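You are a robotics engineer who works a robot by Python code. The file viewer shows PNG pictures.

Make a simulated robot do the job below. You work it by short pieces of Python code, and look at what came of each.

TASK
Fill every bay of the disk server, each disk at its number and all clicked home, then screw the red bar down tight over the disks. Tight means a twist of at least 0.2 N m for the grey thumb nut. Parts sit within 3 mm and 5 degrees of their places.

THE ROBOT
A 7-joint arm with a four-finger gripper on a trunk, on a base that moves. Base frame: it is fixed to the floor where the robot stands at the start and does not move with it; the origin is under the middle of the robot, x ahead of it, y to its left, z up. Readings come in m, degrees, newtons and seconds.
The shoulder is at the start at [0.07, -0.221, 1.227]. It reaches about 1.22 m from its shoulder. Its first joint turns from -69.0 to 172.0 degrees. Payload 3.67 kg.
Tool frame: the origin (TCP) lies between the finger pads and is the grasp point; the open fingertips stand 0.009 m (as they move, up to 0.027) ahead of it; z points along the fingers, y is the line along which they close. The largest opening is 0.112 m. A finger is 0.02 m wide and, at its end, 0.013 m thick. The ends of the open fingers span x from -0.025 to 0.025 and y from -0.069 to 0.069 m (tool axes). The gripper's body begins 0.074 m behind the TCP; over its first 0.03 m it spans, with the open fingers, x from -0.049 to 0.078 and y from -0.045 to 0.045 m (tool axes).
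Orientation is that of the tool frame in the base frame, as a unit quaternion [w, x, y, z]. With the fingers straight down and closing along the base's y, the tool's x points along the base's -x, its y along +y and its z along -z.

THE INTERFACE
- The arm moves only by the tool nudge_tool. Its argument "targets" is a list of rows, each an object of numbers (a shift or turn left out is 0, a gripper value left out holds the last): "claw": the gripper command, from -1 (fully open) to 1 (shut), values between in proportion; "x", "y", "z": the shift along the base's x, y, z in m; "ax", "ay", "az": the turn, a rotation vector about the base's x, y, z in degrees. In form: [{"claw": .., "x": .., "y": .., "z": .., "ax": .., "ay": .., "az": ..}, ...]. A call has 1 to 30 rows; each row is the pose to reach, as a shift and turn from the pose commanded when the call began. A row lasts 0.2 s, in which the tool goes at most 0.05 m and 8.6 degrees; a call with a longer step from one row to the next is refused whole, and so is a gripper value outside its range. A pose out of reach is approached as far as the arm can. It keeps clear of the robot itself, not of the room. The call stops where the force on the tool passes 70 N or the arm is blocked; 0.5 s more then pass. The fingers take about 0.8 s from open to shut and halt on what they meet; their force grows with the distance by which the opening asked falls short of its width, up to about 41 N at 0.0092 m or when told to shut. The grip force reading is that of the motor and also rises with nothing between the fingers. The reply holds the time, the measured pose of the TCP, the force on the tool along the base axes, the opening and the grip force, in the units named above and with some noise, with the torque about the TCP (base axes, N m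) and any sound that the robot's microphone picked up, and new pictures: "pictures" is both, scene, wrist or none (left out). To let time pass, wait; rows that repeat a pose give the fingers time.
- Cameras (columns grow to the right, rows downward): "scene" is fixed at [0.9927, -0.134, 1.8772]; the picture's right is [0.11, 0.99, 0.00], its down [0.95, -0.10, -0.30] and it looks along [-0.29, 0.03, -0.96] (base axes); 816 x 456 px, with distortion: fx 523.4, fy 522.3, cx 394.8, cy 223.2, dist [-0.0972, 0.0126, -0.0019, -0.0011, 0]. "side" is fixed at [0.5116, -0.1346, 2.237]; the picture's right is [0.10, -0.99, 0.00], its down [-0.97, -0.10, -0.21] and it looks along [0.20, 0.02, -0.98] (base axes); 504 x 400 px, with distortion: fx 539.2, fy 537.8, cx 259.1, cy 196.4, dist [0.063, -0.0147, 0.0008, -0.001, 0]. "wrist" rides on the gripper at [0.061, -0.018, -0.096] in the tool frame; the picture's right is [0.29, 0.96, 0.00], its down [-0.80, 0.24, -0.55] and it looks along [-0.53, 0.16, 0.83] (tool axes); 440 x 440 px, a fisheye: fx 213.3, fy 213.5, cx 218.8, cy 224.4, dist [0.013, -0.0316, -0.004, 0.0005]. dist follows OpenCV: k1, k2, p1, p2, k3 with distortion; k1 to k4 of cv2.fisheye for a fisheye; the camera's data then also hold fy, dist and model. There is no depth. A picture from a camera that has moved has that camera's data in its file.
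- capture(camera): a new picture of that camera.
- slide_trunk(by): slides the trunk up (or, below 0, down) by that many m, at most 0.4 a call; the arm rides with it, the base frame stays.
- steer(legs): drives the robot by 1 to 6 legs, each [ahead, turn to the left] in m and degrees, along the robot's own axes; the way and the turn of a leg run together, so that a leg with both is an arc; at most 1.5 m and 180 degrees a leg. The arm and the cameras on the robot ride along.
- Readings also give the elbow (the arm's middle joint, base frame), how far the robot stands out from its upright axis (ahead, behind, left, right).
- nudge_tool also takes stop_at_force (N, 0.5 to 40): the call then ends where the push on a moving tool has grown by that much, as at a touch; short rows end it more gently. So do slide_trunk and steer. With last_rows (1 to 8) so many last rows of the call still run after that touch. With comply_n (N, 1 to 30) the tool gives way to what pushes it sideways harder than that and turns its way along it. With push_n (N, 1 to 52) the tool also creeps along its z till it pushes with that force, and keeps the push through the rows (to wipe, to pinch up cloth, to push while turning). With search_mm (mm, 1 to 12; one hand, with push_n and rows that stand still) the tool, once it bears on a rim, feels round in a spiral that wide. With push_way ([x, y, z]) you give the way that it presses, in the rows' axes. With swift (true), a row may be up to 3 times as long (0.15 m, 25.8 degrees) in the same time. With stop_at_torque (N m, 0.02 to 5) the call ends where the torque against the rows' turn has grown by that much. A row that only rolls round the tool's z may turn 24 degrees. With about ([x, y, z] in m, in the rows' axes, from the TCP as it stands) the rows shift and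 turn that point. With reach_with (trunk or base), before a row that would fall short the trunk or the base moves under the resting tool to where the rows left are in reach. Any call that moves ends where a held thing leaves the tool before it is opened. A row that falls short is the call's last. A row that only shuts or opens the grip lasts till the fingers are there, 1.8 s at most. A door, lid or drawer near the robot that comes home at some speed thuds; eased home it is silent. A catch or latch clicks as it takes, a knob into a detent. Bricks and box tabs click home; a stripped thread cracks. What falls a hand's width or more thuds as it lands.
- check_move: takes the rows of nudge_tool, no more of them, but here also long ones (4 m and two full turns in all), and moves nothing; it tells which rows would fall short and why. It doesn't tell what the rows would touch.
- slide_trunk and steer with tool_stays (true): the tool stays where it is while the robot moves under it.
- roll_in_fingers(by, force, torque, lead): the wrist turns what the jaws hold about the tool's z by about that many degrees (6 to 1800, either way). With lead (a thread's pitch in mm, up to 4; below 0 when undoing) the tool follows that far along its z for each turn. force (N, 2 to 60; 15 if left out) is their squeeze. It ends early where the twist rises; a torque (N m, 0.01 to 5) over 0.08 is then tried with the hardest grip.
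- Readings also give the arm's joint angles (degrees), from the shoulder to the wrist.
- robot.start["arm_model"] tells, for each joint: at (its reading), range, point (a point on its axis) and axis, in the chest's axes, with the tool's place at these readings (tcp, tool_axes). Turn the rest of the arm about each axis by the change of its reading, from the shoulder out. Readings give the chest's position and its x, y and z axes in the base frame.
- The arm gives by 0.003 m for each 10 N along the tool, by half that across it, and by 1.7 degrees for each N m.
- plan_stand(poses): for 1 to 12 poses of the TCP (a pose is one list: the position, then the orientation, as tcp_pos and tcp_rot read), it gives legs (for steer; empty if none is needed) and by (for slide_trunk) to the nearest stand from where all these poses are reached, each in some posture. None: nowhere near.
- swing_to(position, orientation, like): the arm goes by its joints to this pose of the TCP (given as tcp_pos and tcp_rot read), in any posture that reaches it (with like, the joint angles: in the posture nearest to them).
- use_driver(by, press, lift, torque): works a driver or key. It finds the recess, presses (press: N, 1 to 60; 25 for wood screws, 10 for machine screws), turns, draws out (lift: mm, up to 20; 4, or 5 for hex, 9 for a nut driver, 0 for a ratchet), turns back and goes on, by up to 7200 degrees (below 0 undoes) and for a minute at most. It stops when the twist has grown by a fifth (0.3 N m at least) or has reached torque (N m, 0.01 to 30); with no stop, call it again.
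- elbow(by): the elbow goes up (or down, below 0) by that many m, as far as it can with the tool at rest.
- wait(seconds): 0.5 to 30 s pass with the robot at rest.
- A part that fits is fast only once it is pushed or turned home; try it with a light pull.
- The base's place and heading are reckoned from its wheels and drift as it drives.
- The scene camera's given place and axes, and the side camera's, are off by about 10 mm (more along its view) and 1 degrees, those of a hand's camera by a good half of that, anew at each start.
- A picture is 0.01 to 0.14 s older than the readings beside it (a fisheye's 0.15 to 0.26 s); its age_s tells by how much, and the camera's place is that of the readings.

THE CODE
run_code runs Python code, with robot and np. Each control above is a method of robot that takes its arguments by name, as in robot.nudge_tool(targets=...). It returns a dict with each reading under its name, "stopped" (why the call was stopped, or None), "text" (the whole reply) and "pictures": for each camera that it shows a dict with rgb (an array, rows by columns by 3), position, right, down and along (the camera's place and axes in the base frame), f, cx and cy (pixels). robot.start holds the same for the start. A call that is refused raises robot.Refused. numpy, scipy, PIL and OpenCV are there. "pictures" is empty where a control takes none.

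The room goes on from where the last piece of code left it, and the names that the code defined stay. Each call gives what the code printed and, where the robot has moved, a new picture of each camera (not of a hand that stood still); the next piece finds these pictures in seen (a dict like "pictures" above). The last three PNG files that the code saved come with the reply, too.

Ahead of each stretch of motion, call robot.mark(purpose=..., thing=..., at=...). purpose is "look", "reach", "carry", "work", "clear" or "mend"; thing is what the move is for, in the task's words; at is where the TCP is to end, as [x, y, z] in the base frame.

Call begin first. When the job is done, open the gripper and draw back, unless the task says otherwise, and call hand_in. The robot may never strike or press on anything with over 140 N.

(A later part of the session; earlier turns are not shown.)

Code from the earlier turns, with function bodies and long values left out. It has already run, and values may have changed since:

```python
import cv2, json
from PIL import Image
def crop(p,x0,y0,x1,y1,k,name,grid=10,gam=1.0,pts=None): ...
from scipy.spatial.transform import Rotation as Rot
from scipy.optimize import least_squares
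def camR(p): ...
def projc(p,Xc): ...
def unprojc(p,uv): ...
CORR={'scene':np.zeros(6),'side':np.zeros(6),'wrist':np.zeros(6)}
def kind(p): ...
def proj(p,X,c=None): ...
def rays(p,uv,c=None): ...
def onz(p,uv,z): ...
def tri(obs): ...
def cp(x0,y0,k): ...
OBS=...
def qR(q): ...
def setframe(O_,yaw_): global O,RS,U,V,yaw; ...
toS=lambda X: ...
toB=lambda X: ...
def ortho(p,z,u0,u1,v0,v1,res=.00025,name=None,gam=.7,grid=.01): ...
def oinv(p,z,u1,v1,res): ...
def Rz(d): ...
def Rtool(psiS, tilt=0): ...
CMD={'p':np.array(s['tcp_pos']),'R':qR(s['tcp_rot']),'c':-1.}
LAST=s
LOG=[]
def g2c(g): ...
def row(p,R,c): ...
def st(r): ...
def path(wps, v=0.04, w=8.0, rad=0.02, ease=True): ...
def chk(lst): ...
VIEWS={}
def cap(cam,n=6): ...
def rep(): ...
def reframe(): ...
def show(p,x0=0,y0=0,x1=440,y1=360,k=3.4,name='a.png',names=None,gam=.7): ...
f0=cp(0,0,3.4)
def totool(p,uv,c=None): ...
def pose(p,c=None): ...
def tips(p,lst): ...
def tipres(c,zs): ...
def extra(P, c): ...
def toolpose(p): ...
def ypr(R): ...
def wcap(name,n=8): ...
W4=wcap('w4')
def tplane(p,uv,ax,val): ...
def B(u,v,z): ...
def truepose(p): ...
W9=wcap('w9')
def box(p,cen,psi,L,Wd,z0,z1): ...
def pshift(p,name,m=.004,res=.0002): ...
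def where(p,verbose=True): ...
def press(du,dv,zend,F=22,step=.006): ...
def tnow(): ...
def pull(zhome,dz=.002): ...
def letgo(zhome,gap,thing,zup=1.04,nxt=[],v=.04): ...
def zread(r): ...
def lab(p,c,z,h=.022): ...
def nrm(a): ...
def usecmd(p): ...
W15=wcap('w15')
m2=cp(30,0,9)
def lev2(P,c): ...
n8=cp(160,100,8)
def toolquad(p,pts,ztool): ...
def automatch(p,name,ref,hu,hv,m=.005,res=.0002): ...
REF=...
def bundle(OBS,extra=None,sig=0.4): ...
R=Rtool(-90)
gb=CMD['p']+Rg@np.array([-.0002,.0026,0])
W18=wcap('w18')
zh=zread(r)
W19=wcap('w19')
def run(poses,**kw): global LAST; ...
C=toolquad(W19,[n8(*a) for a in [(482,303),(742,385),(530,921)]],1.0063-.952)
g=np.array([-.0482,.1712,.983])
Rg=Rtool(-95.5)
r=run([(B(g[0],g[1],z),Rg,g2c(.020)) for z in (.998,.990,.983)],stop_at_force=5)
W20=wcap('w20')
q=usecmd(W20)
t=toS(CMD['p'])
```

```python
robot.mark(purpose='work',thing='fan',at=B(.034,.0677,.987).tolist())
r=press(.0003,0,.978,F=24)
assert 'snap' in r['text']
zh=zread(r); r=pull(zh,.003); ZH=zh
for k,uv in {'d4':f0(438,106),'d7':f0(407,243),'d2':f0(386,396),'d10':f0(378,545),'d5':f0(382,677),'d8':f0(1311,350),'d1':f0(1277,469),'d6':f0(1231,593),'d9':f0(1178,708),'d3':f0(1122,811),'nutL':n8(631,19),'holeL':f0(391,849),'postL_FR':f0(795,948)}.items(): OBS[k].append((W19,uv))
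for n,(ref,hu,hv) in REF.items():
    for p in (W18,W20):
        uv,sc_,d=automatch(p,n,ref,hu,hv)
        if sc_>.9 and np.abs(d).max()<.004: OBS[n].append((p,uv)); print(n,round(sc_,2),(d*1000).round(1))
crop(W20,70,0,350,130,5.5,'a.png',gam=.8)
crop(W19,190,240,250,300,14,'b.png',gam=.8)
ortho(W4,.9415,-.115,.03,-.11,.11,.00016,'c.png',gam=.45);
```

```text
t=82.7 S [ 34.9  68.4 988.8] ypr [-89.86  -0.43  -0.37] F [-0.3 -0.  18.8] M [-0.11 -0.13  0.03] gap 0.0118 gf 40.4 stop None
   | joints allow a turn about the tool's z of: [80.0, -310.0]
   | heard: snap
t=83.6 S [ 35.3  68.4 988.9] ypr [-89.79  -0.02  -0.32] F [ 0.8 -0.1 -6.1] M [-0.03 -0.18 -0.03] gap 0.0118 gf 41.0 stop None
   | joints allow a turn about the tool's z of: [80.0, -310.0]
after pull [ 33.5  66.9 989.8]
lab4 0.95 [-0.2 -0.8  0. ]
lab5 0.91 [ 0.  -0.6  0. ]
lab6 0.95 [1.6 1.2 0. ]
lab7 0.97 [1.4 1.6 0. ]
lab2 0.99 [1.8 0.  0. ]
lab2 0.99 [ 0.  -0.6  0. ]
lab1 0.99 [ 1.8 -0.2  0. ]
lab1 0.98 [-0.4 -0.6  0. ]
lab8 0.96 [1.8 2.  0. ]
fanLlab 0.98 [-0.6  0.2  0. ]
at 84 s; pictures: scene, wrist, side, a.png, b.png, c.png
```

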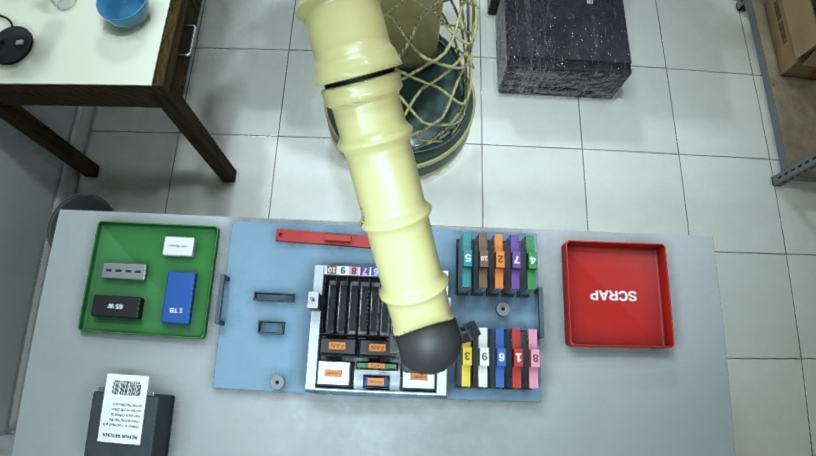

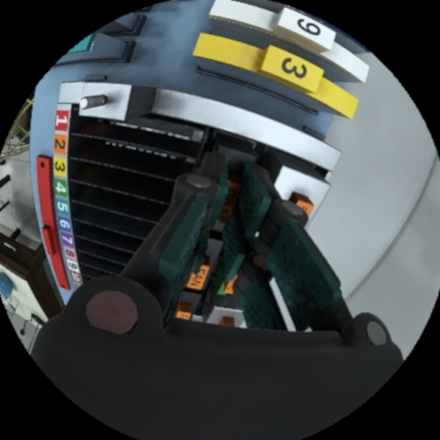

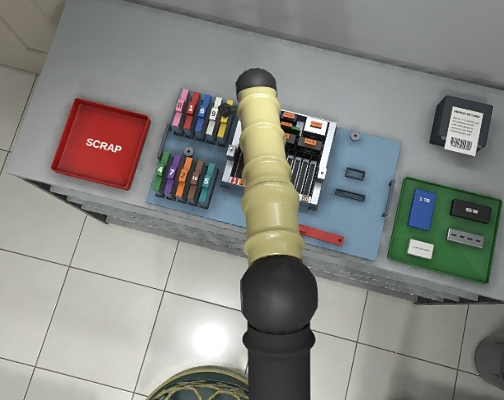

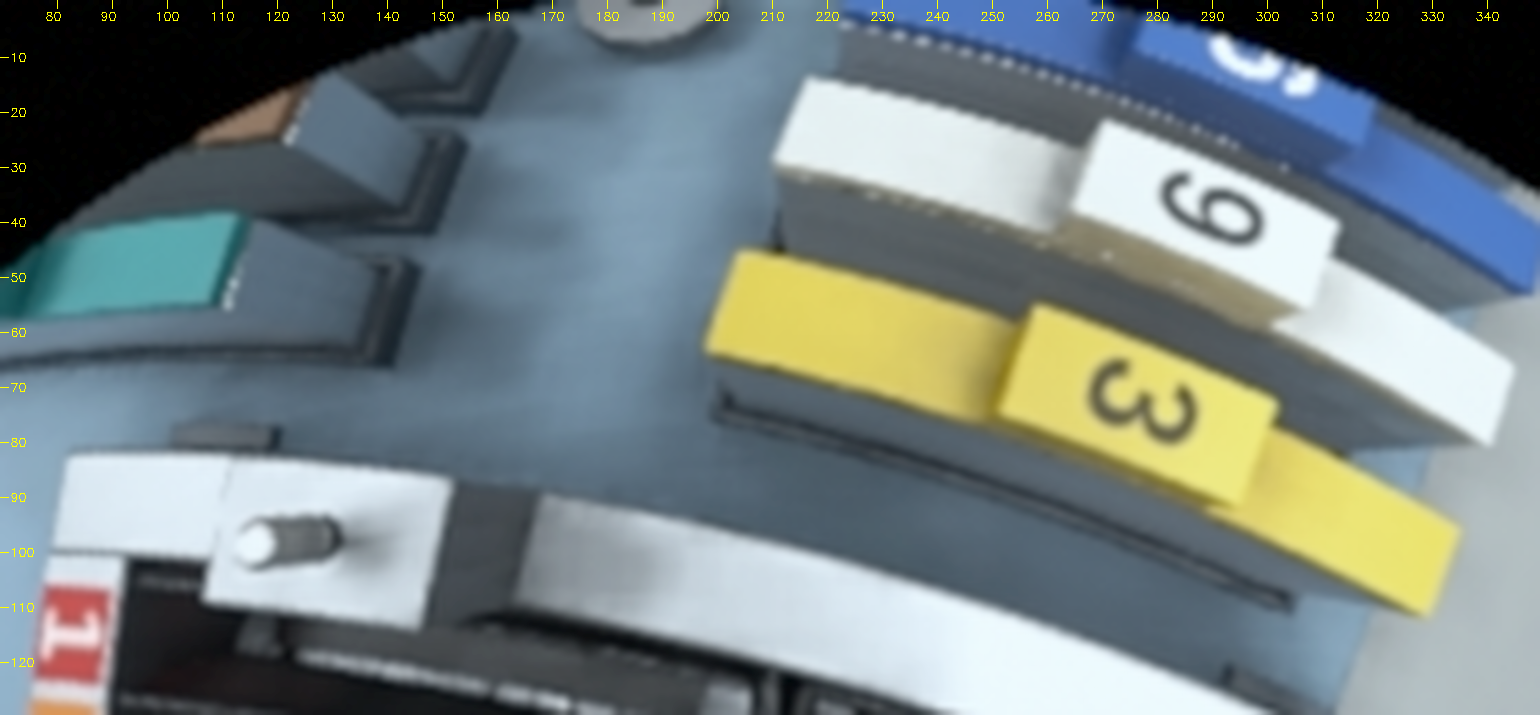

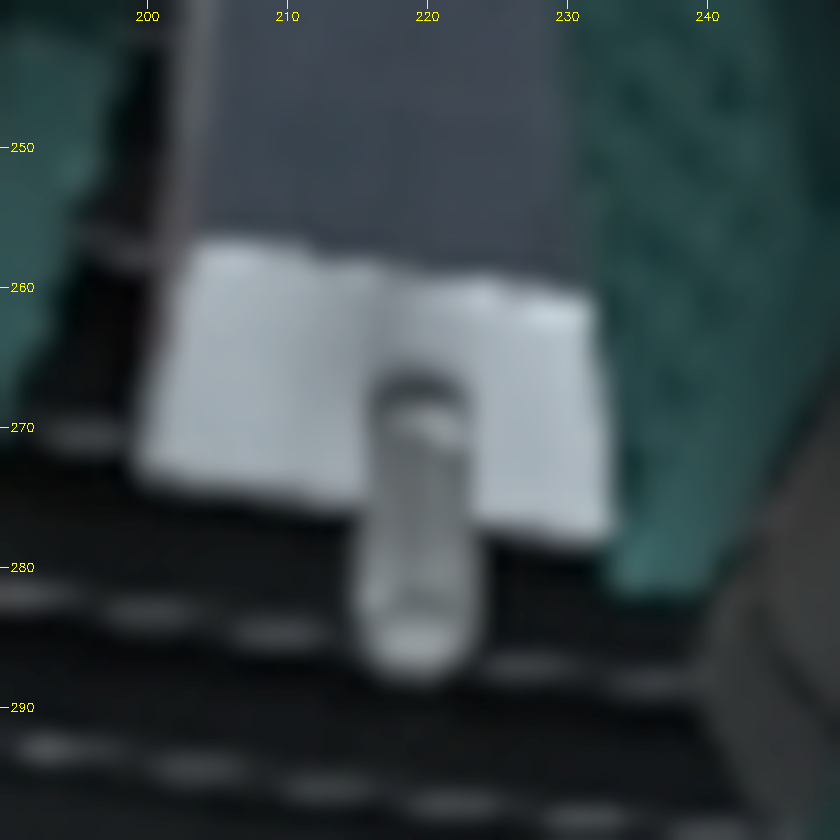

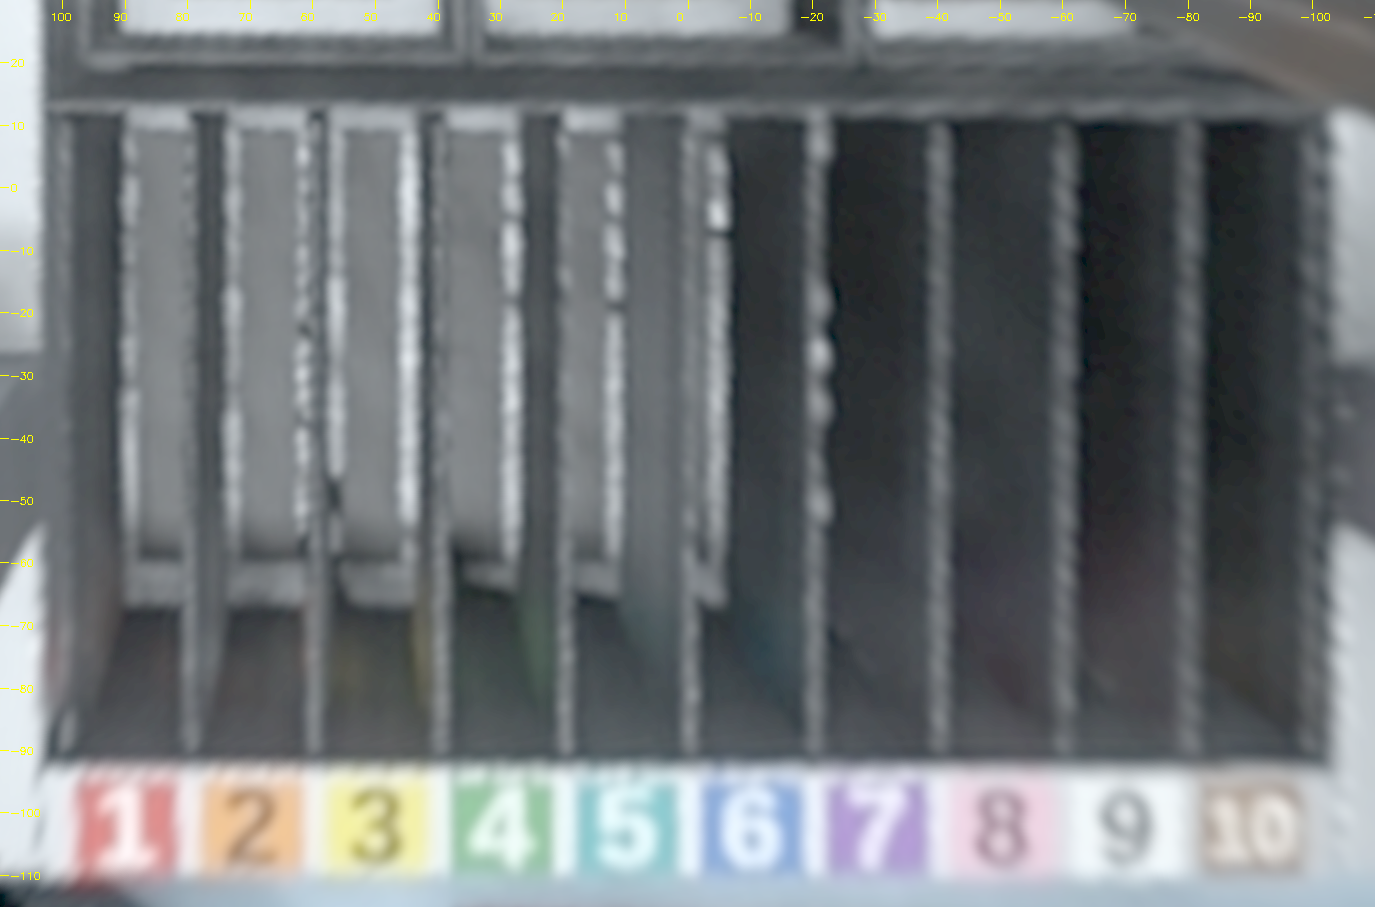

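```python
m3=cp(70,0,5.5); m4=cp(190,240,14)
OBS['studTopL']=[(W19,m4(415,645)),(W20,m3(257,543)),(W15,m2(272,889))]
OBS['postL_FR'][-1]=(W19,m4(615,545))
OBS['postL_FR'].append((W20,m3(421,631)))
OBS['postL_NR']=[(W19,m4(132,483)),(W20,m3(201,602)),(W15,m2(264,974))]
for k,uv in {'d3':m3(1141,403),'d9':m3(1208,213),'d3NR':m3(704,350),'d3NL':m3(738,250),'d3FL':m3(1462,531),'d3FRtop':m3(1431,617),'srvNL':m3(67,455)}.items(): OBS[k].append((W20,uv))
P,r=bundle(OBS,extra); reframe()
for k in P:
    if k.startswith(('d','lab','nut','hole','post','stud','srv')): print(k,(toS(P[k])*1000).round(1),np.abs(np.concatenate([proj(p,P[k])[0]-uv for p,uv in OBS[k]])).max().round(1))
print(CORR['wrist'][:3]*1000,np.degrees(CORR['wrist'][3:]),extra.z)
for k,p in VIEWS.items():
    if 'dc' in p: t,Rt=truepose(p); print(k,(toS(t)*1000).round(1),ypr(Rt).round(2),'vs cmd',((t-p.get('cmd',t))@RS*1000).round(1))
from functools import lru_cache
ROWS=[[5,10,2,7,4],[3,9,6,1,8]]
def nb(n,s):
    for r_ in ROWS:
        if n in r_:
            i=r_.index(n)+s; return r_[i] if 0<=i<5 else None
@lru_cache(None)
def best(done):
    if len(done)==10: return 0,()
    b=(-1,())
    for n in range(1,11):
        if n in done: continue
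        for s_ in (-1,1):
            k=nb(n,s_)
            if k is not None and k not in done: continue
            m=[n-s_,n-2*s_]; direct=all(1<=x<=10 and x not in done for x in m)
            post=not all(1<=x<=10 for x in m)
            sc_,seq=best(frozenset(done|{n})); sc_+=direct-.3*post+.01*(s_==-1)
            if sc_>b[0]: b=(sc_,((n,s_,direct),)+seq)
    return b
print(best(frozenset()))
Image.fromarray(np.hstack([ortho(W19,.9752,-.19,.11,.135,.285,.00025),ortho(W19,.9602,-.19,.11,.135,.285,.00025)])).save('a.png')
```

```text
yaw [-8.4732 -8.4678 -8.3045] O [ 0.906  -0.1519  0.    ] pitch 0.01995678194056912
srvNR [-109.5 -120.9  941.6] 0.5
srvNL [-109.2  121.1  941.8] 0.3
srvFL [109.5 121.3 941.7] 0.6
srvFR [ 109.1 -121.5  941.7] 0.8
lab1 [-101.6   90.2  941.8] 0.3
lab2 [-101.8   69.9  941.6] 0.5
lab3 [-101.9   50.1  941.9] 0.3
lab4 [-101.7   30.1  941.9] 0.4
lab5 [-101.7   10.3  941.9] 0.2
lab6 [-101.7   -9.8  941.9] 1.0
lab7 [-101.8  -29.6  941.9] 0.9
lab8 [-101.8  -49.5  941.9] 0.3
lab10 [-101.9  -89.7  941.9] 0.5
holeR [-175.4 -199.1  899.4] 0.5
holeL [-167.1   26.1  899.4] 0.4
nutL [-47.4 228.2 904.9] 0.3
nutR [ 100.2 -178.   904.9] 0.3
d5 [-125.7  152.2  975.2] 0.5
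d10 [-125.9  181.1  975.1] 0.3
d2 [-125.8  210.3  974.9] 0.2
d7 [-125.6  239.3  975. ] 0.1
d4 [-126.1  268.   975. ] 0.2
d3 [ 43.6 152.1 974.9] 0.3
d9 [ 43.7 181.1 974.8] 0.6
d6 [ 43.6 210.1 975. ] 0.1
d1 [ 43.5 239.3 974.9] 0.1
d8 [ 43.6 268.3 975. ] 0.2
postR_NL [ -53.8 -103.4  984.3] 0.8
postR_NR [ -53.7 -121.2  984.3] 0.3
postL_NL [-53.6 121.9 984.3] 0.2
studTopR [ -39.4 -112.3 1001. ] 0.2
postR_FL [ -25.4 -103.3  984.2] 0.8
d3FRtop [ 93.9 144.6 960.6] 0.8
d3NR [ -6.9 144.6 960.7] 0.7
d3NL [ -6.9 159.8 960.6] 0.5
d3FL [ 93.7 159.6 960.7] 0.3
postL_FR [-25.5 103.9 984.3] 0.3
studTopL [ -39.4  112.9 1001.8] 0.2
postL_NR [-53.7 103.7 985. ] 0.1
[-3.1153  3.0837  5.1073] [ 0.0695 -0.083   0.0038] [0.0079 0.0257]
w1 [-110.5 -150.8 1089.7] [-35.03   0.08  -0.28] vs cmd [0. 0. 0.]
w2 [ -52.3 -196.9 1019.4] [-89.87  -0.01  -0.05] vs cmd [0. 0. 0.]
w0 [-244.5 -103.2 1196.4] [8.54 0.01 0.04] vs cmd [0. 0. 0.]
w3 [ -55.3 -198.4  981.5] [-89.97   0.05  -0.04] vs cmd [0. 0. 0.]
w4 [  63.4   -1.  1047. ] [-89.88   0.21  -0.05] vs cmd [-0.7  0.8  2. ]
w5 [ 63.1   0.8 987.8] [-89.95  -0.2    0.04] vs cmd [-1.3  1.3 11.8]
w7 [  46.  -171.2 1005.6] [-102.89   -0.04   -0.07] vs cmd [-0.7  0.2  0.6]
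w9 [  34.6  -68.1 1017. ] [-90.25   0.5   -0.07] vs cmd [ 1.   0.4 -1. ]
w11 [ 106.    -1.4 1011. ] [-0.12  0.02 -0.01] vs cmd [ 0.4 -0.4 -1. ]
w13 [  80.1  -71.4 1025.2] [-89.9   -0.    -0.13] vs cmd [ 0.9  1.3 -0.8]
w15 [  80.3   69.6 1024.7] [-90.07  -0.05  -0.19] vs cmd [ 1.  -1.1 -1.3]
w16 [ 80.3  71.8 992.3] [-90.21  -0.29  -0.17] vs cmd [ 1.4 -1.1 -3.3]
w17 [-162.5   99.3 1002.2] [43.93 -0.1  -0.06] vs cmd [ 0.9 -1.1 -0.8]
w18 [  34.     0.1 1019.8] [-89.91   0.1    0.01] vs cmd [-0.2 -0.2  1.8]
w19 [ -48.8  171.5 1006.4] [-94.79   0.28  -0.41] vs cmd [-0.8  0.5  0.4]
w20 [  34.3   67.8 1020.4] [-90.08   0.18   0.06] vs cmd [0.  0.1 0.4]
(2.5, ((3, -1, True), (5, -1, True), (9, -1, False), (6, -1, True), (1, -1, False), (10, -1, False), (2, -1, False), (7, -1, False), (4, -1, False), (8, -1, False)))
at 84 s; pictures: a.png
```

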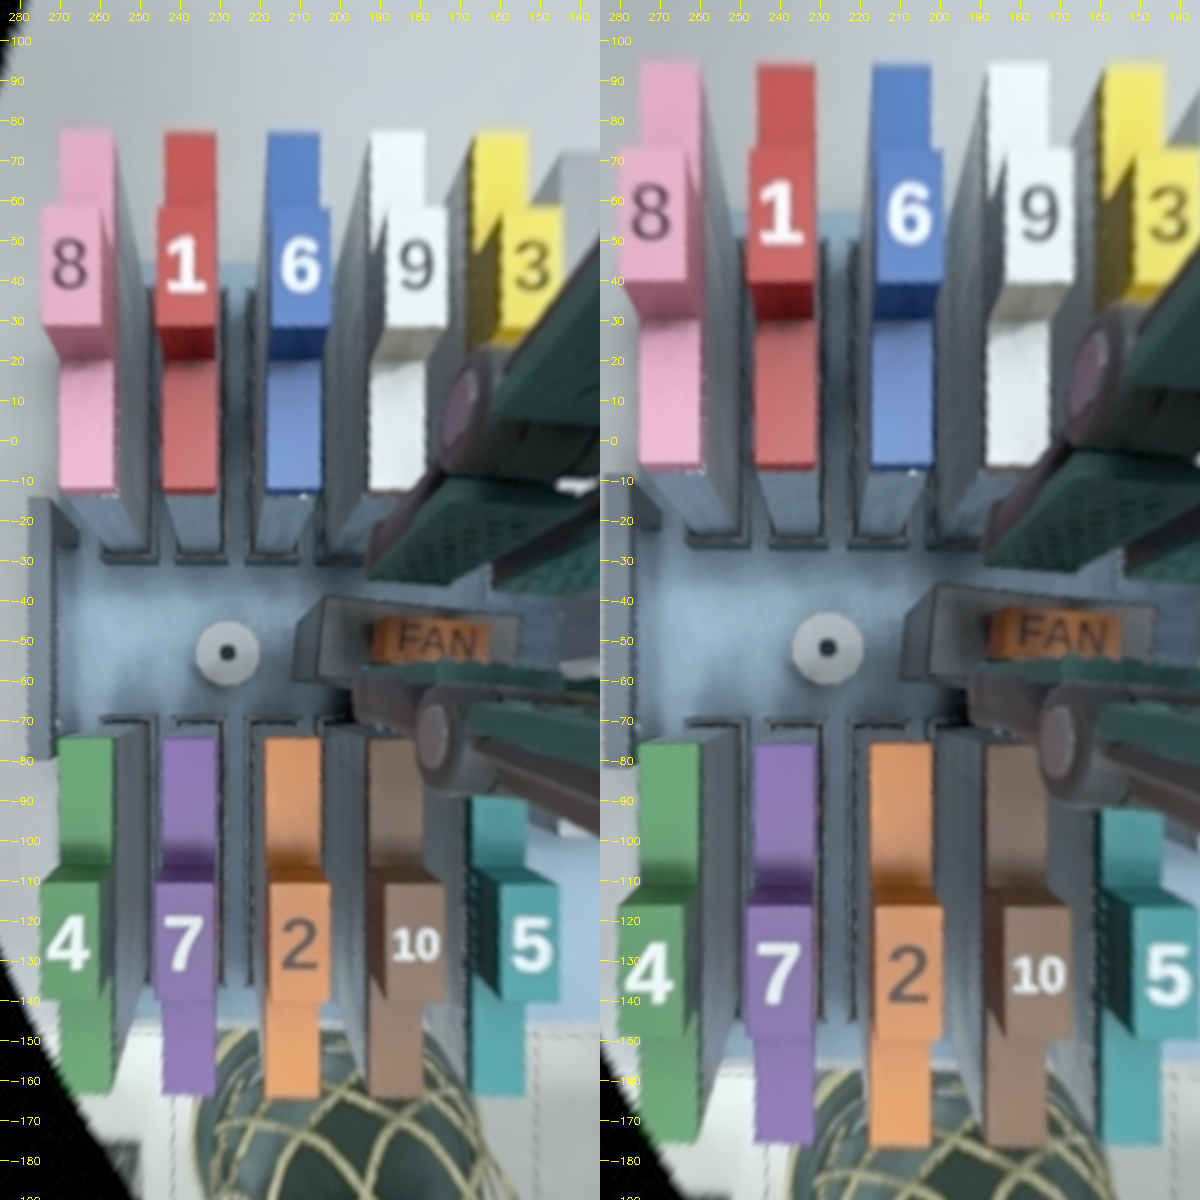

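```python
DISK={}
for r_,u in zip(ROWS,(-.1257,.0437)):
    for k,n in enumerate(r_): DISK[n]=np.array([u,.1522+.029*k])
def edges(prof,res,a,b):
    g_=np.linalg.norm(np.gradient(cv2.GaussianBlur(prof[None].astype(np.float32),(0,0),2)[0],axis=0),axis=1)
    i=int(a/res)+np.argmax(g_[int(a/res):int(b/res)]); return i*res
for n,(u,v) in DISK.items():
    im=ortho(W19,.9605,u-.06,u+.06,v-.012,v+.012,.0001,grid=0,gam=.7).astype(np.float32)
    out=[]
    for a,b in ((120,200),(1000,1080)):
        pr=im[a:b].mean(0); out.append((v+.012-edges(pr,.0001,.002,.007),v+.012-edges(pr,.0001,.017,.022)))
    pr=im[:,80:160].mean(1); eu=(u+.06-edges(pr,.0001,.006,.014),u+.06-edges(pr,.0001,.106,.114))
    im=ortho(W19,.975,u-.02,u+.02,v-.012,v+.012,.0001,grid=0,gam=.7).astype(np.float32)
    pr=np.r_[im[60:100],im[300:340]].mean(0); hv=(v+.012-edges(pr,.0001,.002,.007),v+.012-edges(pr,.0001,.017,.022))
    print(n,'nominal %.1f'%(v*1000),'far',(np.array(out[0])*1000).round(1),'near',(np.array(out[1])*1000).round(1),'c %.1f %.1f'%(np.mean(out[0])*1000,np.mean(out[1])*1000),'u',(np.array(eu)*1000).round(1),'tab %.1f %.1f'%(np.mean(hv)*1000,(hv[0]-hv[1])*1000))
# divider lines against the labels
for p in (W4,W18,W20,W9):
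    im=ortho(p,.9415,-.085,-.070,-.105,.105,.0001,grid=0,gam=1).astype(np.float32).mean((0,2)); im=cv2.GaussianBlur(im[None],(0,0),4)[0]
    print([round((.105-(i0+np.argmax(im[i0:i0+50]))*.0001)*1000,1) for i0 in [int((.105-(.08-.02*k)-.0025)/.0001) for k in range(9)]])
```

```text
5 nominal 152.2 far [162.2 145.2] near [159.7 144.9] c 153.7 152.3 u [ -75.3 -176. ] tab 152.5 14.8
10 nominal 181.2 far [188.5 175.6] near [188.3 173.5] c 182.0 180.9 u [ -76.3 -176.5] tab 181.2 14.7
2 nominal 210.2 far [217.5 202.2] near [217.4 202.6] c 209.9 210.0 u [ -76.  -176.3] tab 210.1 14.9
7 nominal 239.2 far [246.3 230.6] near [246.4 231.7] c 238.5 239.1 u [ -71.8 -175.6] tab 238.9 14.0
4 nominal 268.2 far [277.7 260.5] near [274.6 259.2] c 269.1 266.9 u [ -76.1 -175.4] tab 268.0 14.7
3 nominal 152.2 far [159.1 144.4] near [162.2 143.9] c 151.8 153.1 u [ 93.6 -10. ] tab 151.9 15.0
9 nominal 181.2 far [188.  173.1] near [188.5 173. ] c 180.5 180.8 u [94.  -6.3] tab 180.7 15.1
6 nominal 210.2 far [217.3 202.4] near [217.1 202.1] c 209.9 209.6 u [93.5 -6.1] tab 209.8 14.6
1 nominal 239.2 far [245.7 231.3] near [246.2 230.4] c 238.5 238.3 u [93.5 -5.8] tab 238.7 15.6
8 nominal 268.2 far [275.  260.3] near [275.1 260.2] c 267.6 267.6 u [94.5 -5.7] tab 267.4 14.6
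[np.float64(79.9), np.float64(60.1), np.float64(39.7), np.float64(19.8), np.float64(-0.1), np.float64(-20.0), np.float64(-39.9), np.float64(-59.9), np.float64(-79.7)]
[np.float64(79.6), np.float64(59.8), np.float64(39.9), np.float64(20.1), np.float64(0.3), np.float64(-19.4), np.float64(-39.2), np.float64(-59.0), np.float64(-78.8)]
[np.float64(79.9), np.float64(60.0), np.float64(40.1), np.float64(20.2), np.float64(0.4), np.float64(-19.6), np.float64(-39.4), np.float64(-59.2), np.float64(-78.8)]
[np.float64(82.6), np.float64(57.7), np.float64(40.1), np.float64(20.3), np.float64(0.4), np.float64(-19.6), np.float64(-39.5), np.float64(-59.4), np.float64(-79.2)]
at 84 s; pictures: none, as the robot has not moved
```

```python
for r_,u,v0 in zip(ROWS,(-.1259,.0439),(.1523,.1518)):
    for k,n in enumerate(r_): DISK[n]=np.array([u,v0+.02892*k])
BAY={n:np.array([-.0395,.0002+(5.5-n)*.01992]) for n in range(1,11)}
TILT=-12; Rd=Rtool(-90,TILT); R=Rtool(-90)
def tcpd(u,v,ztip,xc): return toB([u,v,ztip])-Rd@np.array([xc,0,.0265])
def digit(p,n,uv,z,m=.005,res=.0002):
    u,v=DISK[n]; a=ortho(W19,.975,u-.0105,u+.0105,v-.0068,v+.0068,res,gam=1,grid=0).astype(np.float32).mean(2)
    b=ortho(p,z,uv[0]-.0105-m,uv[0]+.0105+m,uv[1]-.0068-m,uv[1]+.0068+m,res,gam=1,grid=0).astype(np.float32).mean(2)
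    hp=lambda x:cv2.GaussianBlur(x,(0,0),2)-cv2.GaussianBlur(x,(0,0),20)
    M_=cv2.matchTemplate(hp(b),hp(a),cv2.TM_CCOEFF_NORMED); _,sc_,_,(x,y)=cv2.minMaxLoc(M_)
    return np.array([m-y*res,m-x*res]),sc_
def pnp(q,verbose=True):
    obs=[]
    for n,(ref,hu,hv) in REF.items():
        if not n.startswith('lab'): continue
        uv,sc_,d=automatch(q,n,ref,hu,hv)
        if sc_>.88 and np.abs(d).max()<.0045: obs.append((n,uv))
    if len(obs)<2: print('too few labels',[o[0] for o in obs]); return q,np.zeros(3),np.zeros(3)
    X=np.array([P[n] for n,_ in obs]); uv=np.array([o[1] for o in obs]); pri=np.r_[[.001]*3,[np.radians(.2)]*3]
    r=least_squares(lambda d:np.r_[d/pri,((proj(q,X,CORR['wrist']+d)-uv)/.3).ravel()],np.zeros(6),x_scale=1e-3,loss='soft_l1')
    q=dict(q); q['dc']=r.x; t,Rt=truepose(q)
    dt=(t-q['tcp'])@RS; dr=Rot.from_matrix(Rt@q['Rt'].T).as_rotvec()@RS
    if verbose: print('labels',[o[0] for o in obs],'true-cmd',(dt*1000).round(1),np.degrees(dr).round(2),'res',(np.abs(r.fun[6:]).max()*.3).round(2))
    return q,dt,dr
H={}
def grabdisk(n,direct,via=None):
    u,v=DISK[n]; xc=.017 if direct else .016; zt=.9645 if direct else .9668
    g=tcpd(u,v,zt,xc); H.clear(); H.update(n=n,xc=xc,zt=zt,direct=direct)
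    robot.mark(purpose='reach',thing='disk %d'%n,at=g.tolist())
    c=CMD['p']; top=1.044; gp=g2c(.042)
    wp=[(np.r_[c[:2],top],CMD['R'],CMD['c']),(np.r_[g[:2],top],Rd,gp),(g,Rd,gp)]
    run(path(wp,v=.04,rad=.016)+[(g,Rd,1)])
    W=wcap('g%d'%n,6); q=usecmd(W); d,sc_=digit(q,n,DISK[n],.975); print('in hand',(d*1000).round(1),round(sc_,2))
    H.update(d=d,sc=sc_,q=q)
    crop(q,160,100,300,250,8,'a.png',gam=.7,pts=np.vstack([box(q,DISK[n]+d,0,.015,.030,.975,.975),box(q,DISK[n]+d,0,.015,.1,.9605,.9605)]))
c=toS(CMD['p']); robot.mark(purpose='clear',thing='fan',at=B(c[0],c[1],ZH+.001).tolist())
print(chk([(tcpd(*DISK[n],z,.017),Rd) for n in (3,8,4) for z in (1.08,.9645,1.08)]+[(tcpd(*BAY[10],.97,.016),Rd)]))
run([(B(c[0],c[1],ZH+.001),R,g2c(.020))])
grabdisk(3,True)
```

```text
every row is in reach
t=84.5 S [ 35.2  67.1 989.5] ypr [-89.86   0.06  -0.25] F [ 0.5  0.5 -0.4] M [ 0.01  0.01 -0.02] gap 0.0204 gf 0.2 stop None
   | joints allow a turn about the tool's z of: [80.0, -310.0]
t=86.6 S [ 43.7 140.4 995.5] ypr [-90.08  -0.08 -12.21] F [ 0.1  0.6 -0.3] M [ 0.04 -0.09  0.04] gap 0.0301 gf 40.9 stop None
   | joints allow a turn about the tool's z of: [60.0, -310.0]
g3 tool at [ 43.8 141.5 995.2] [-90.07  -0.09 -12.19] cmd [ 43.9 140.7 994. ] [-90.   0. -12.]
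in hand [ 0.4 -1. ] 0.58
at 87 s; pictures: scene, wrist, side, a.png
```

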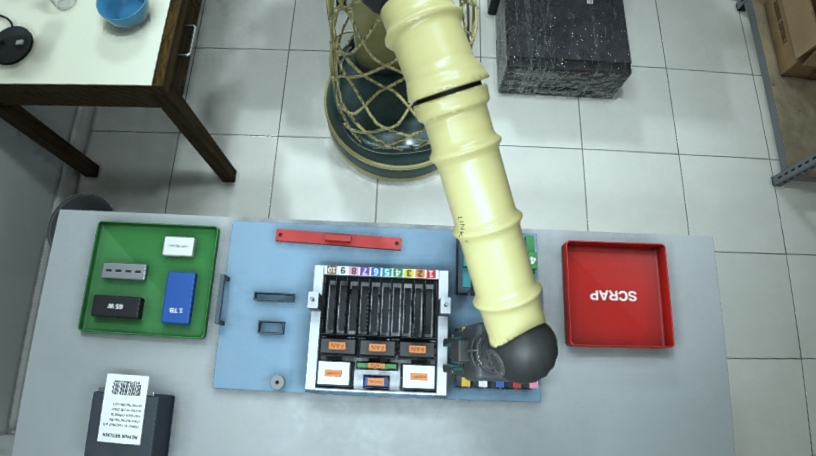

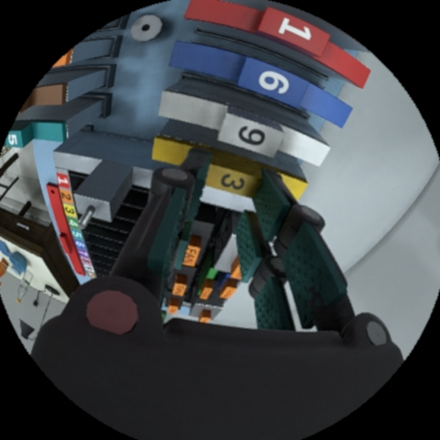

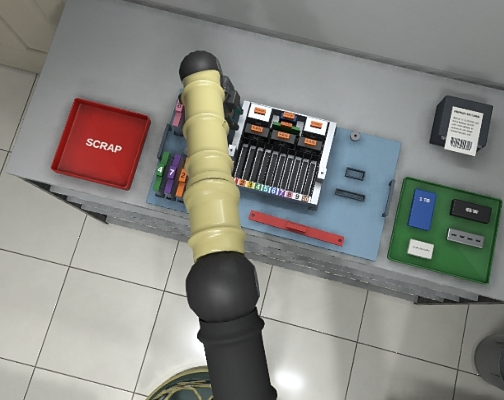

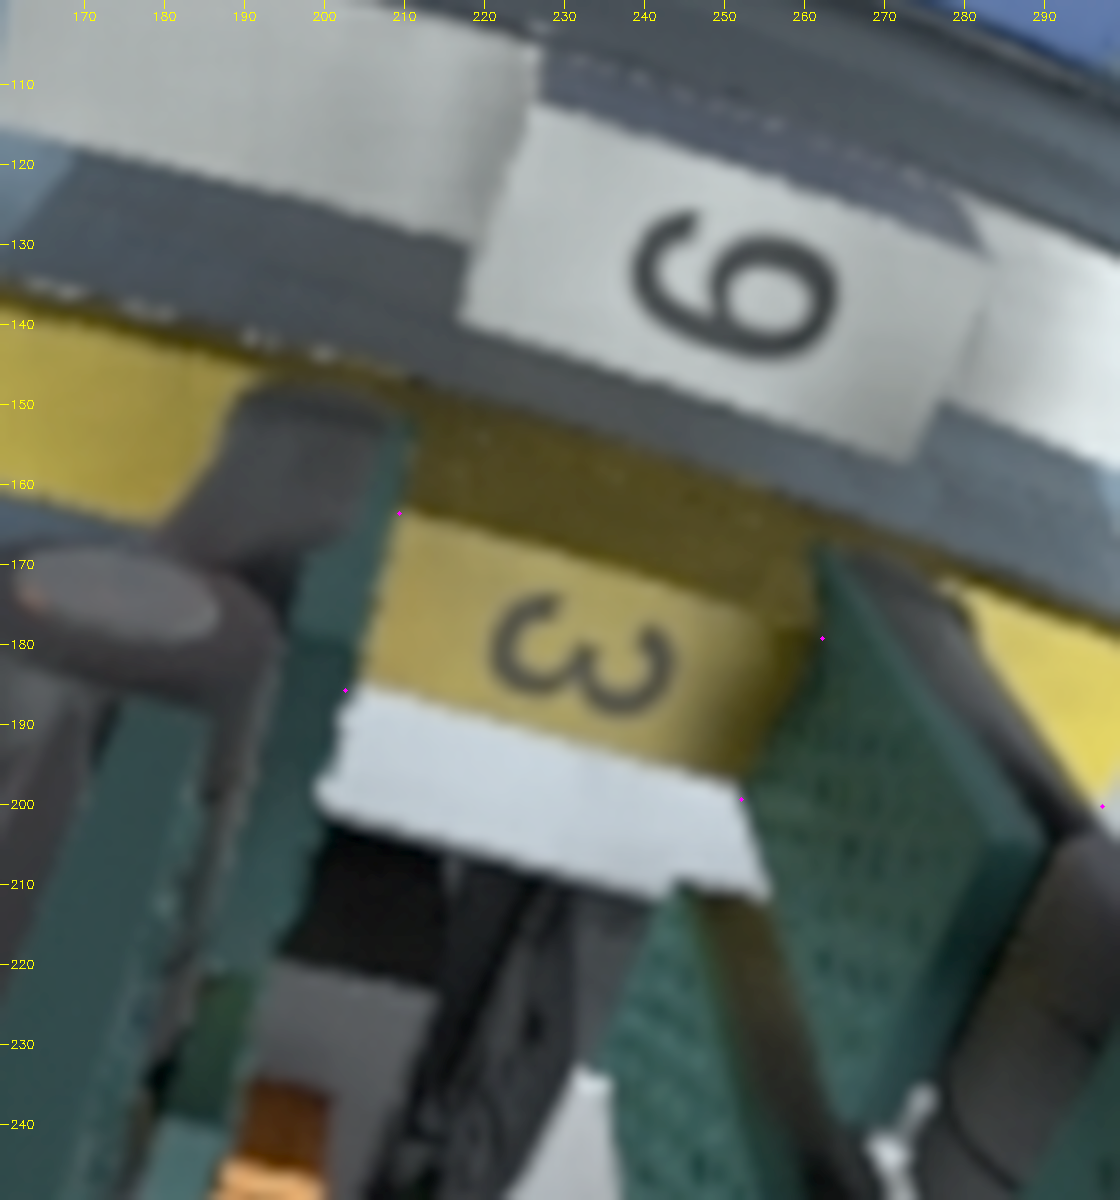

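```python
for k in (9,6,1): print(k,digit(H['q'],k,DISK[k],.975))
def carrydisk(dv=0,du=0):
    n=H['n']; u,v=BAY[n]; d=H['d']; c=CMD['p']; ZL=c[2]
    hov=tcpd(u+du,v-d[1]+dv,H['zt']+.054,H['xc'])
    robot.mark(purpose='carry',thing='disk %d'%n,at=(hov-[0,0,.049]).tolist())
    top=ZL+.124
    run(path([(np.r_[c[:2],top],Rd,1),(np.r_[hov[:2],top],Rd,1),(hov,Rd,1)],v=.04,rad=.03))
    W=wcap('h%d'%n,6); q=usecmd(W); q,dt,dr=pnp(q)
    # the disk's foot, from the grip pose
    lever=np.array([0,0,-.095]); foot=np.r_[u+du,v+dv,.895+.054]+dt+np.cross(dr,lever)
    print('foot error',((foot[:2]-BAY[n])*1000).round(1),'z',foot[2].round(4)); H.update(foot=foot,qh=q,hov=hov)
    im=ortho(q,.9415,-.115,.035,v-.03,v+.05,.00014,gam=.45)
    for k in (-1,1,3):
        x=int((.05-k*.00996)/.00014); im[::12,x]=(255,0,255); im[1::12,x]=(255,0,255)
    im2=ortho(q,foot[2],-.115,.035,v-.03,v+.05,.00014,gam=.45)
    x=int((v+.05-foot[1]-.0075)/.00014); im2[::12,x]=(255,0,255); im2[1::12,x]=(255,0,255)
    for s_ in (-1,1):
        y=int((.035-foot[0]+s_*.05)/.00014); im2[y,::12]=(255,0,255); im2[y,1::12]=(255,0,255)
    Image.fromarray(np.hstack([im,im2])).save('b.png')
carrydisk()
```

```text
9 (array([ 0.0004, -0.0008]), 0.9551565051078796)
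6 (array([ 0.0004, -0.0006]), 0.913761556148529)
1 (array([ 0.0006, -0.0004]), 0.955328643321991)
t=89.1 S [ -39.5   40.6 1049.4] ypr [-90.06   0.07 -12.38] F [-0.2  0.3 -1.1] M [ 0.01 -0.01  0.01] gap 0.0301 gf 40.6 stop None
   | joints allow a turn about the tool's z of: [40.0, -320.0]
h3 tool at [ -39.9   40.6 1048.9] [-90.     0.01 -12.28] cmd [ -39.5   39.9 1048. ] [-90.   0. -12.]
labels ['lab2', 'lab1'] true-cmd [-0.7 -0.3  0.2] [-0.04  0.07 -0.03] res 0.13
foot error [-0.8 -0.4] z 0.9492
at 89 s; pictures: scene, wrist, side, b.png
```

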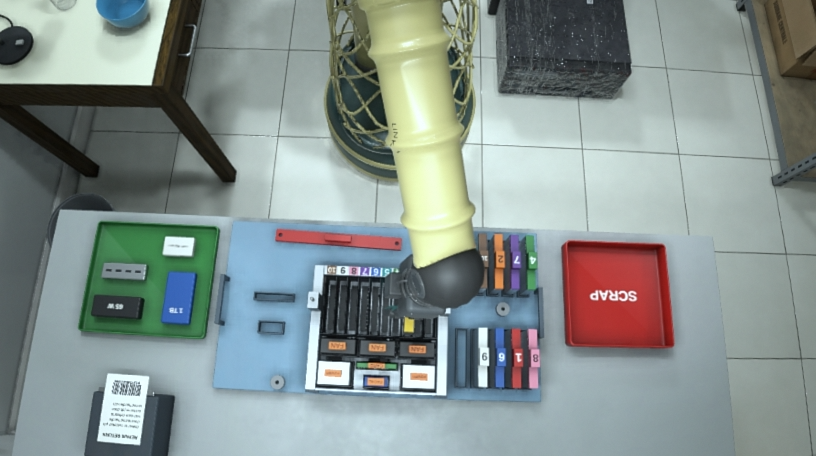

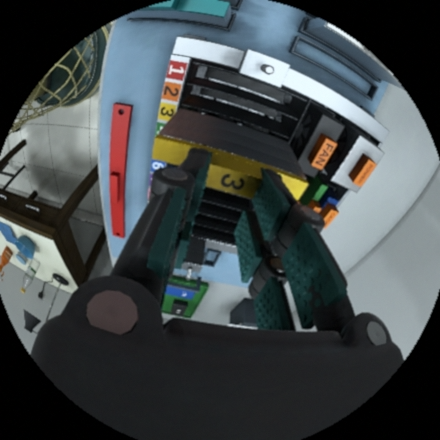

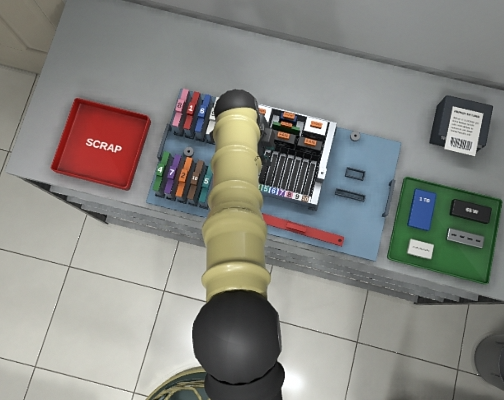

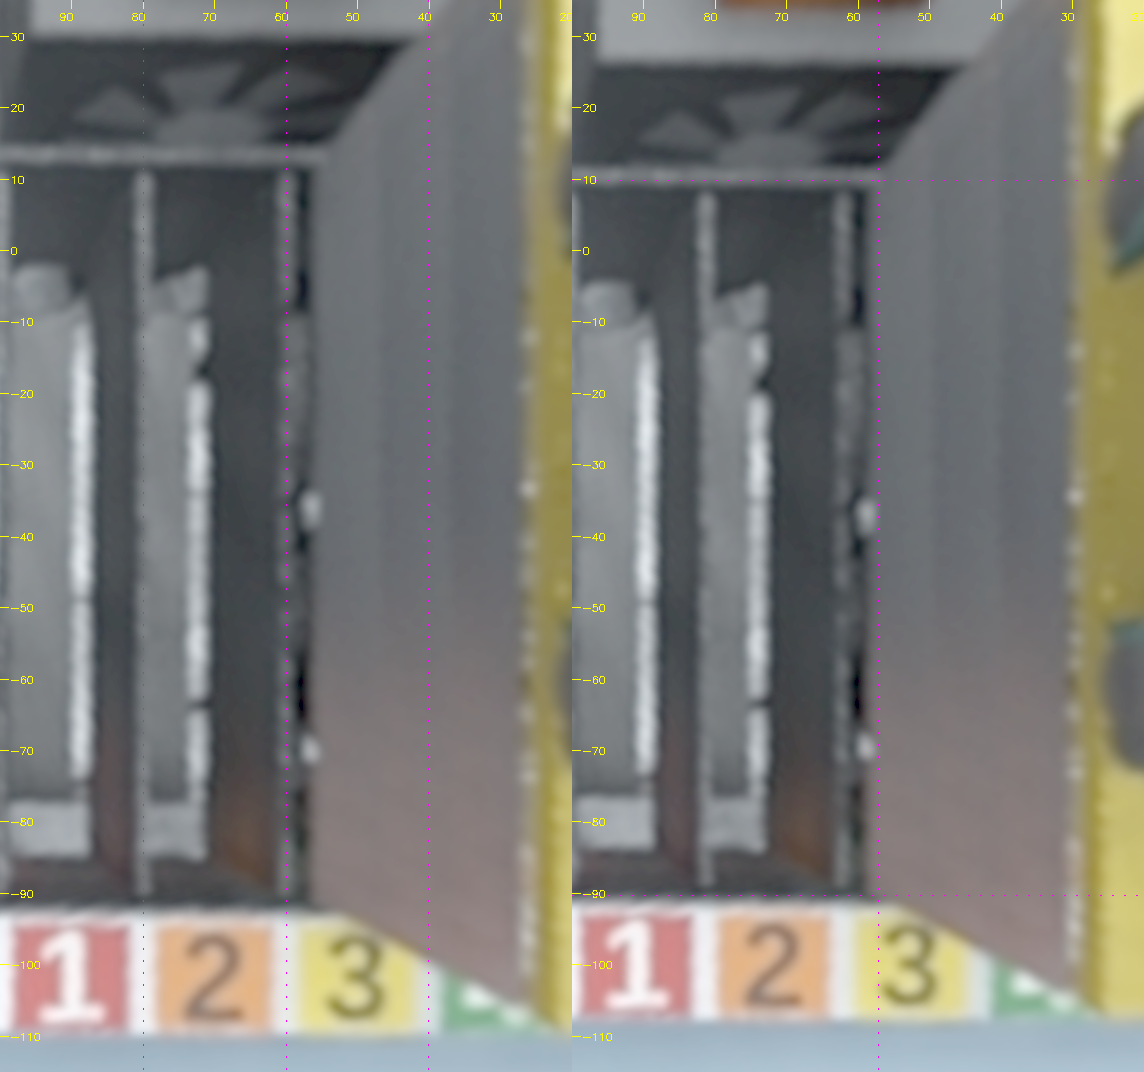

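```python
def slide(du,dv,zend,F=24,claw=None,first=.004):
    c=toS(CMD['p']); cl=CMD['c'] if claw is None else claw
    zs=np.r_[c[2]-first,np.linspace(c[2]-first,zend,int(np.ceil((c[2]-first-zend)/.008))+1)[1:]]
    return run([(B(c[0]+du,c[1]+dv,z),CMD['R'],cl) for z in zs],stop_at_force=F)
def homez(): return tcpd(0,0,H['zt']+.0048,H['xc'])[2]
robot.mark(purpose='work',thing='disk 3',at=np.r_[CMD['p'][:2],homez()].tolist())
r=slide(.0004,-.0008,homez()-.010)
print('home',homez())
if 'snap' in r['text']: ZH=zread(r); r=pull(ZH,.003)
```

```text
t=92.2 S [ -39.2   39.9 1003.6] ypr [-90.15  -0.06 -12.04] F [-5.1  0.1  2.9] M [ 0.03 -0.08  0.01] gap 0.0301 gf 41.2 stop stopped in row 8: the force on the tool changed by as much as was asked; the commanded pose now lies on the row's line, as far along as the tool got
   | joints allow a turn about the tool's z of: [50.0, -320.0]
   | heard: snap
   | stopped in row 8: the force on the tool changed by as much as was asked; the commanded pose now lies on the row's line, as far along as the tool got
home 0.9987554101633478
t=92.8 S [ -39.2   39.9 1003.6] ypr [-90.15  -0.06 -12.04] F [-2.4 -2.3 -6.7] M [ 0.11 -0.06 -0.02] gap 0.0301 gf 40.8 stop None
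   | joints allow a turn about the tool's z of: [50.0, -320.0]
after pull [ -39.3   39.7 1004.8]
at 93 s; pictures: scene, wrist, side
```

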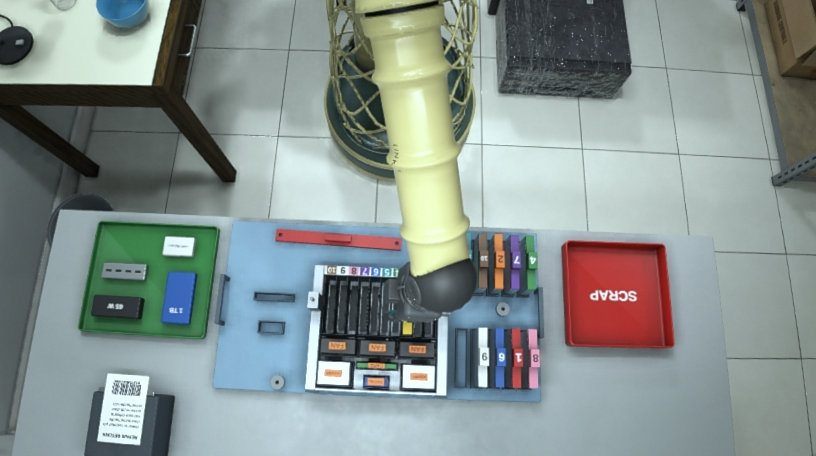

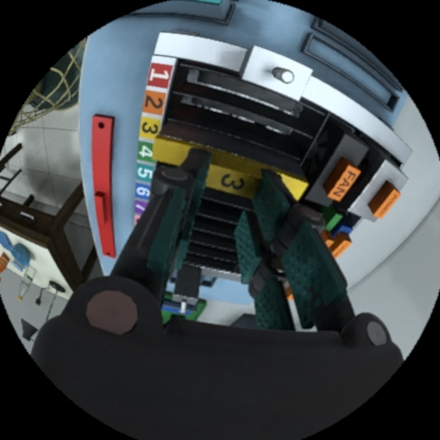

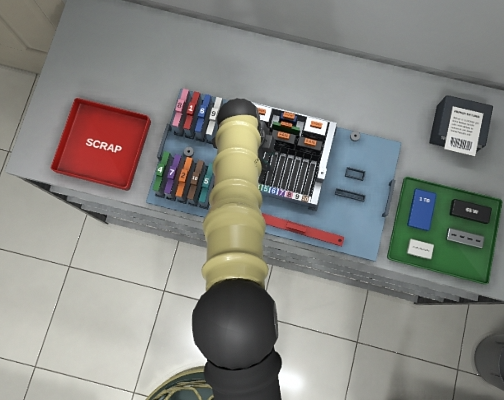

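```python
RISE=.0087
def homez(): return tcpd(0,0,H['zt']+RISE,H['xc'])[2]
def ungrip(thing):
    c=toS(CMD['p']); t=B(c[0],c[1],ZH+.001); robot.mark(purpose='clear',thing=thing,at=t.tolist()); run([(t,CMD['R'],g2c(.042))])
def grabdisk(n,direct):
    u,v=DISK[n]; xc=.017 if direct else .016; zt=.9642 if direct else .9662
    g=tcpd(u,v,zt,xc); H.clear(); H.update(n=n,xc=xc,zt=zt,direct=direct)
    robot.mark(purpose='reach',thing='disk %d'%n,at=g.tolist())
    c=CMD['p']; top=1.048; gp=g2c(.042)
    wp=[(np.r_[c[:2],top],CMD['R'],CMD['c']),(np.r_[g[:2],top],Rd,gp),(g,Rd,gp)]
    run(path(wp,v=.04,rad=.016)+[(g,Rd,1)])
    W=wcap('g%d'%n,6); q=usecmd(W); d,sc_=digit(q,n,DISK[n],.975); print('in hand',(d*1000).round(1),round(sc_,2))
    ds=[d] if sc_>.55 else []
    k=nb(n,1)
    if k:
        d2,s2=digit(q,k,DISK[k],.975); print('  neighbour',(d2*1000).round(1),round(s2,2))
        if s2>.8: ds.append(d2)
    d=np.mean(ds,0) if ds else np.zeros(2)
    H.update(d=d,sc=sc_,q=q)
    crop(q,170,130,290,220,8,'a.png',gam=.7,pts=np.vstack([box(q,DISK[n]+d,0,.015,.030,.975,.975),box(q,DISK[n]+d,0,.015,.1,.9605,.9605)]))
    return .027<LAST['finger_gap']<.033 and np.linalg.norm(LAST['force'])<10
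ungrip('disk 3')
if grabdisk(5,True): carrydisk(dv=-.0005)
```

```text
t=93.6 S [ -38.8   39.8 1003.5] ypr [-90.15  -0.06 -12.04] F [-0.   0.3 -0.2] M [ 0.02 -0.04 -0.02] gap 0.0424 gf 0.1 stop None
   | joints allow a turn about the tool's z of: [50.0, -320.0]
t=95.9 S [-125.8  142.3  993. ] ypr [-90.15  -0.04 -11.88] F [ 0.6 -0.8  3.8] M [ 0.03  0.27 -0.02] gap 0.0298 gf 41.3 stop None
   | joints allow a turn about the tool's z of: [30.0, -330.0]
g5 tool at [-126.7  142.   994.8] [-90.1    0.02 -11.92] cmd [-125.9  141.2  993.7] [-90.   0. -12.]
in hand [ 0.8 -1.2] 0.86
  neighbour [ 1.2 -0.8] 0.93
t=98.4 S [ -38.2   -1.  1045.9] ypr [-90.15  -0.06 -12.04] F [-0.1 -0.7 -2.7] M [-0.01  0.05  0.01] gap 0.0298 gf 40.9 stop None
   | joints allow a turn about the tool's z of: [70.0, -320.0]
h5 tool at [ -39.2   -0.6 1046.2] [-90.02  -0.02 -12.04] cmd [ -39.5   -0.5 1047.7] [-90.   0. -12.]
labels ['lab2', 'lab1'] true-cmd [-0.4 -0.4  0. ] [-0.05  0.04 -0.01] res 0.13
foot error [-0.5 -1. ] z 0.949
at 98 s; pictures: scene, wrist, side, a.png, b.png
```

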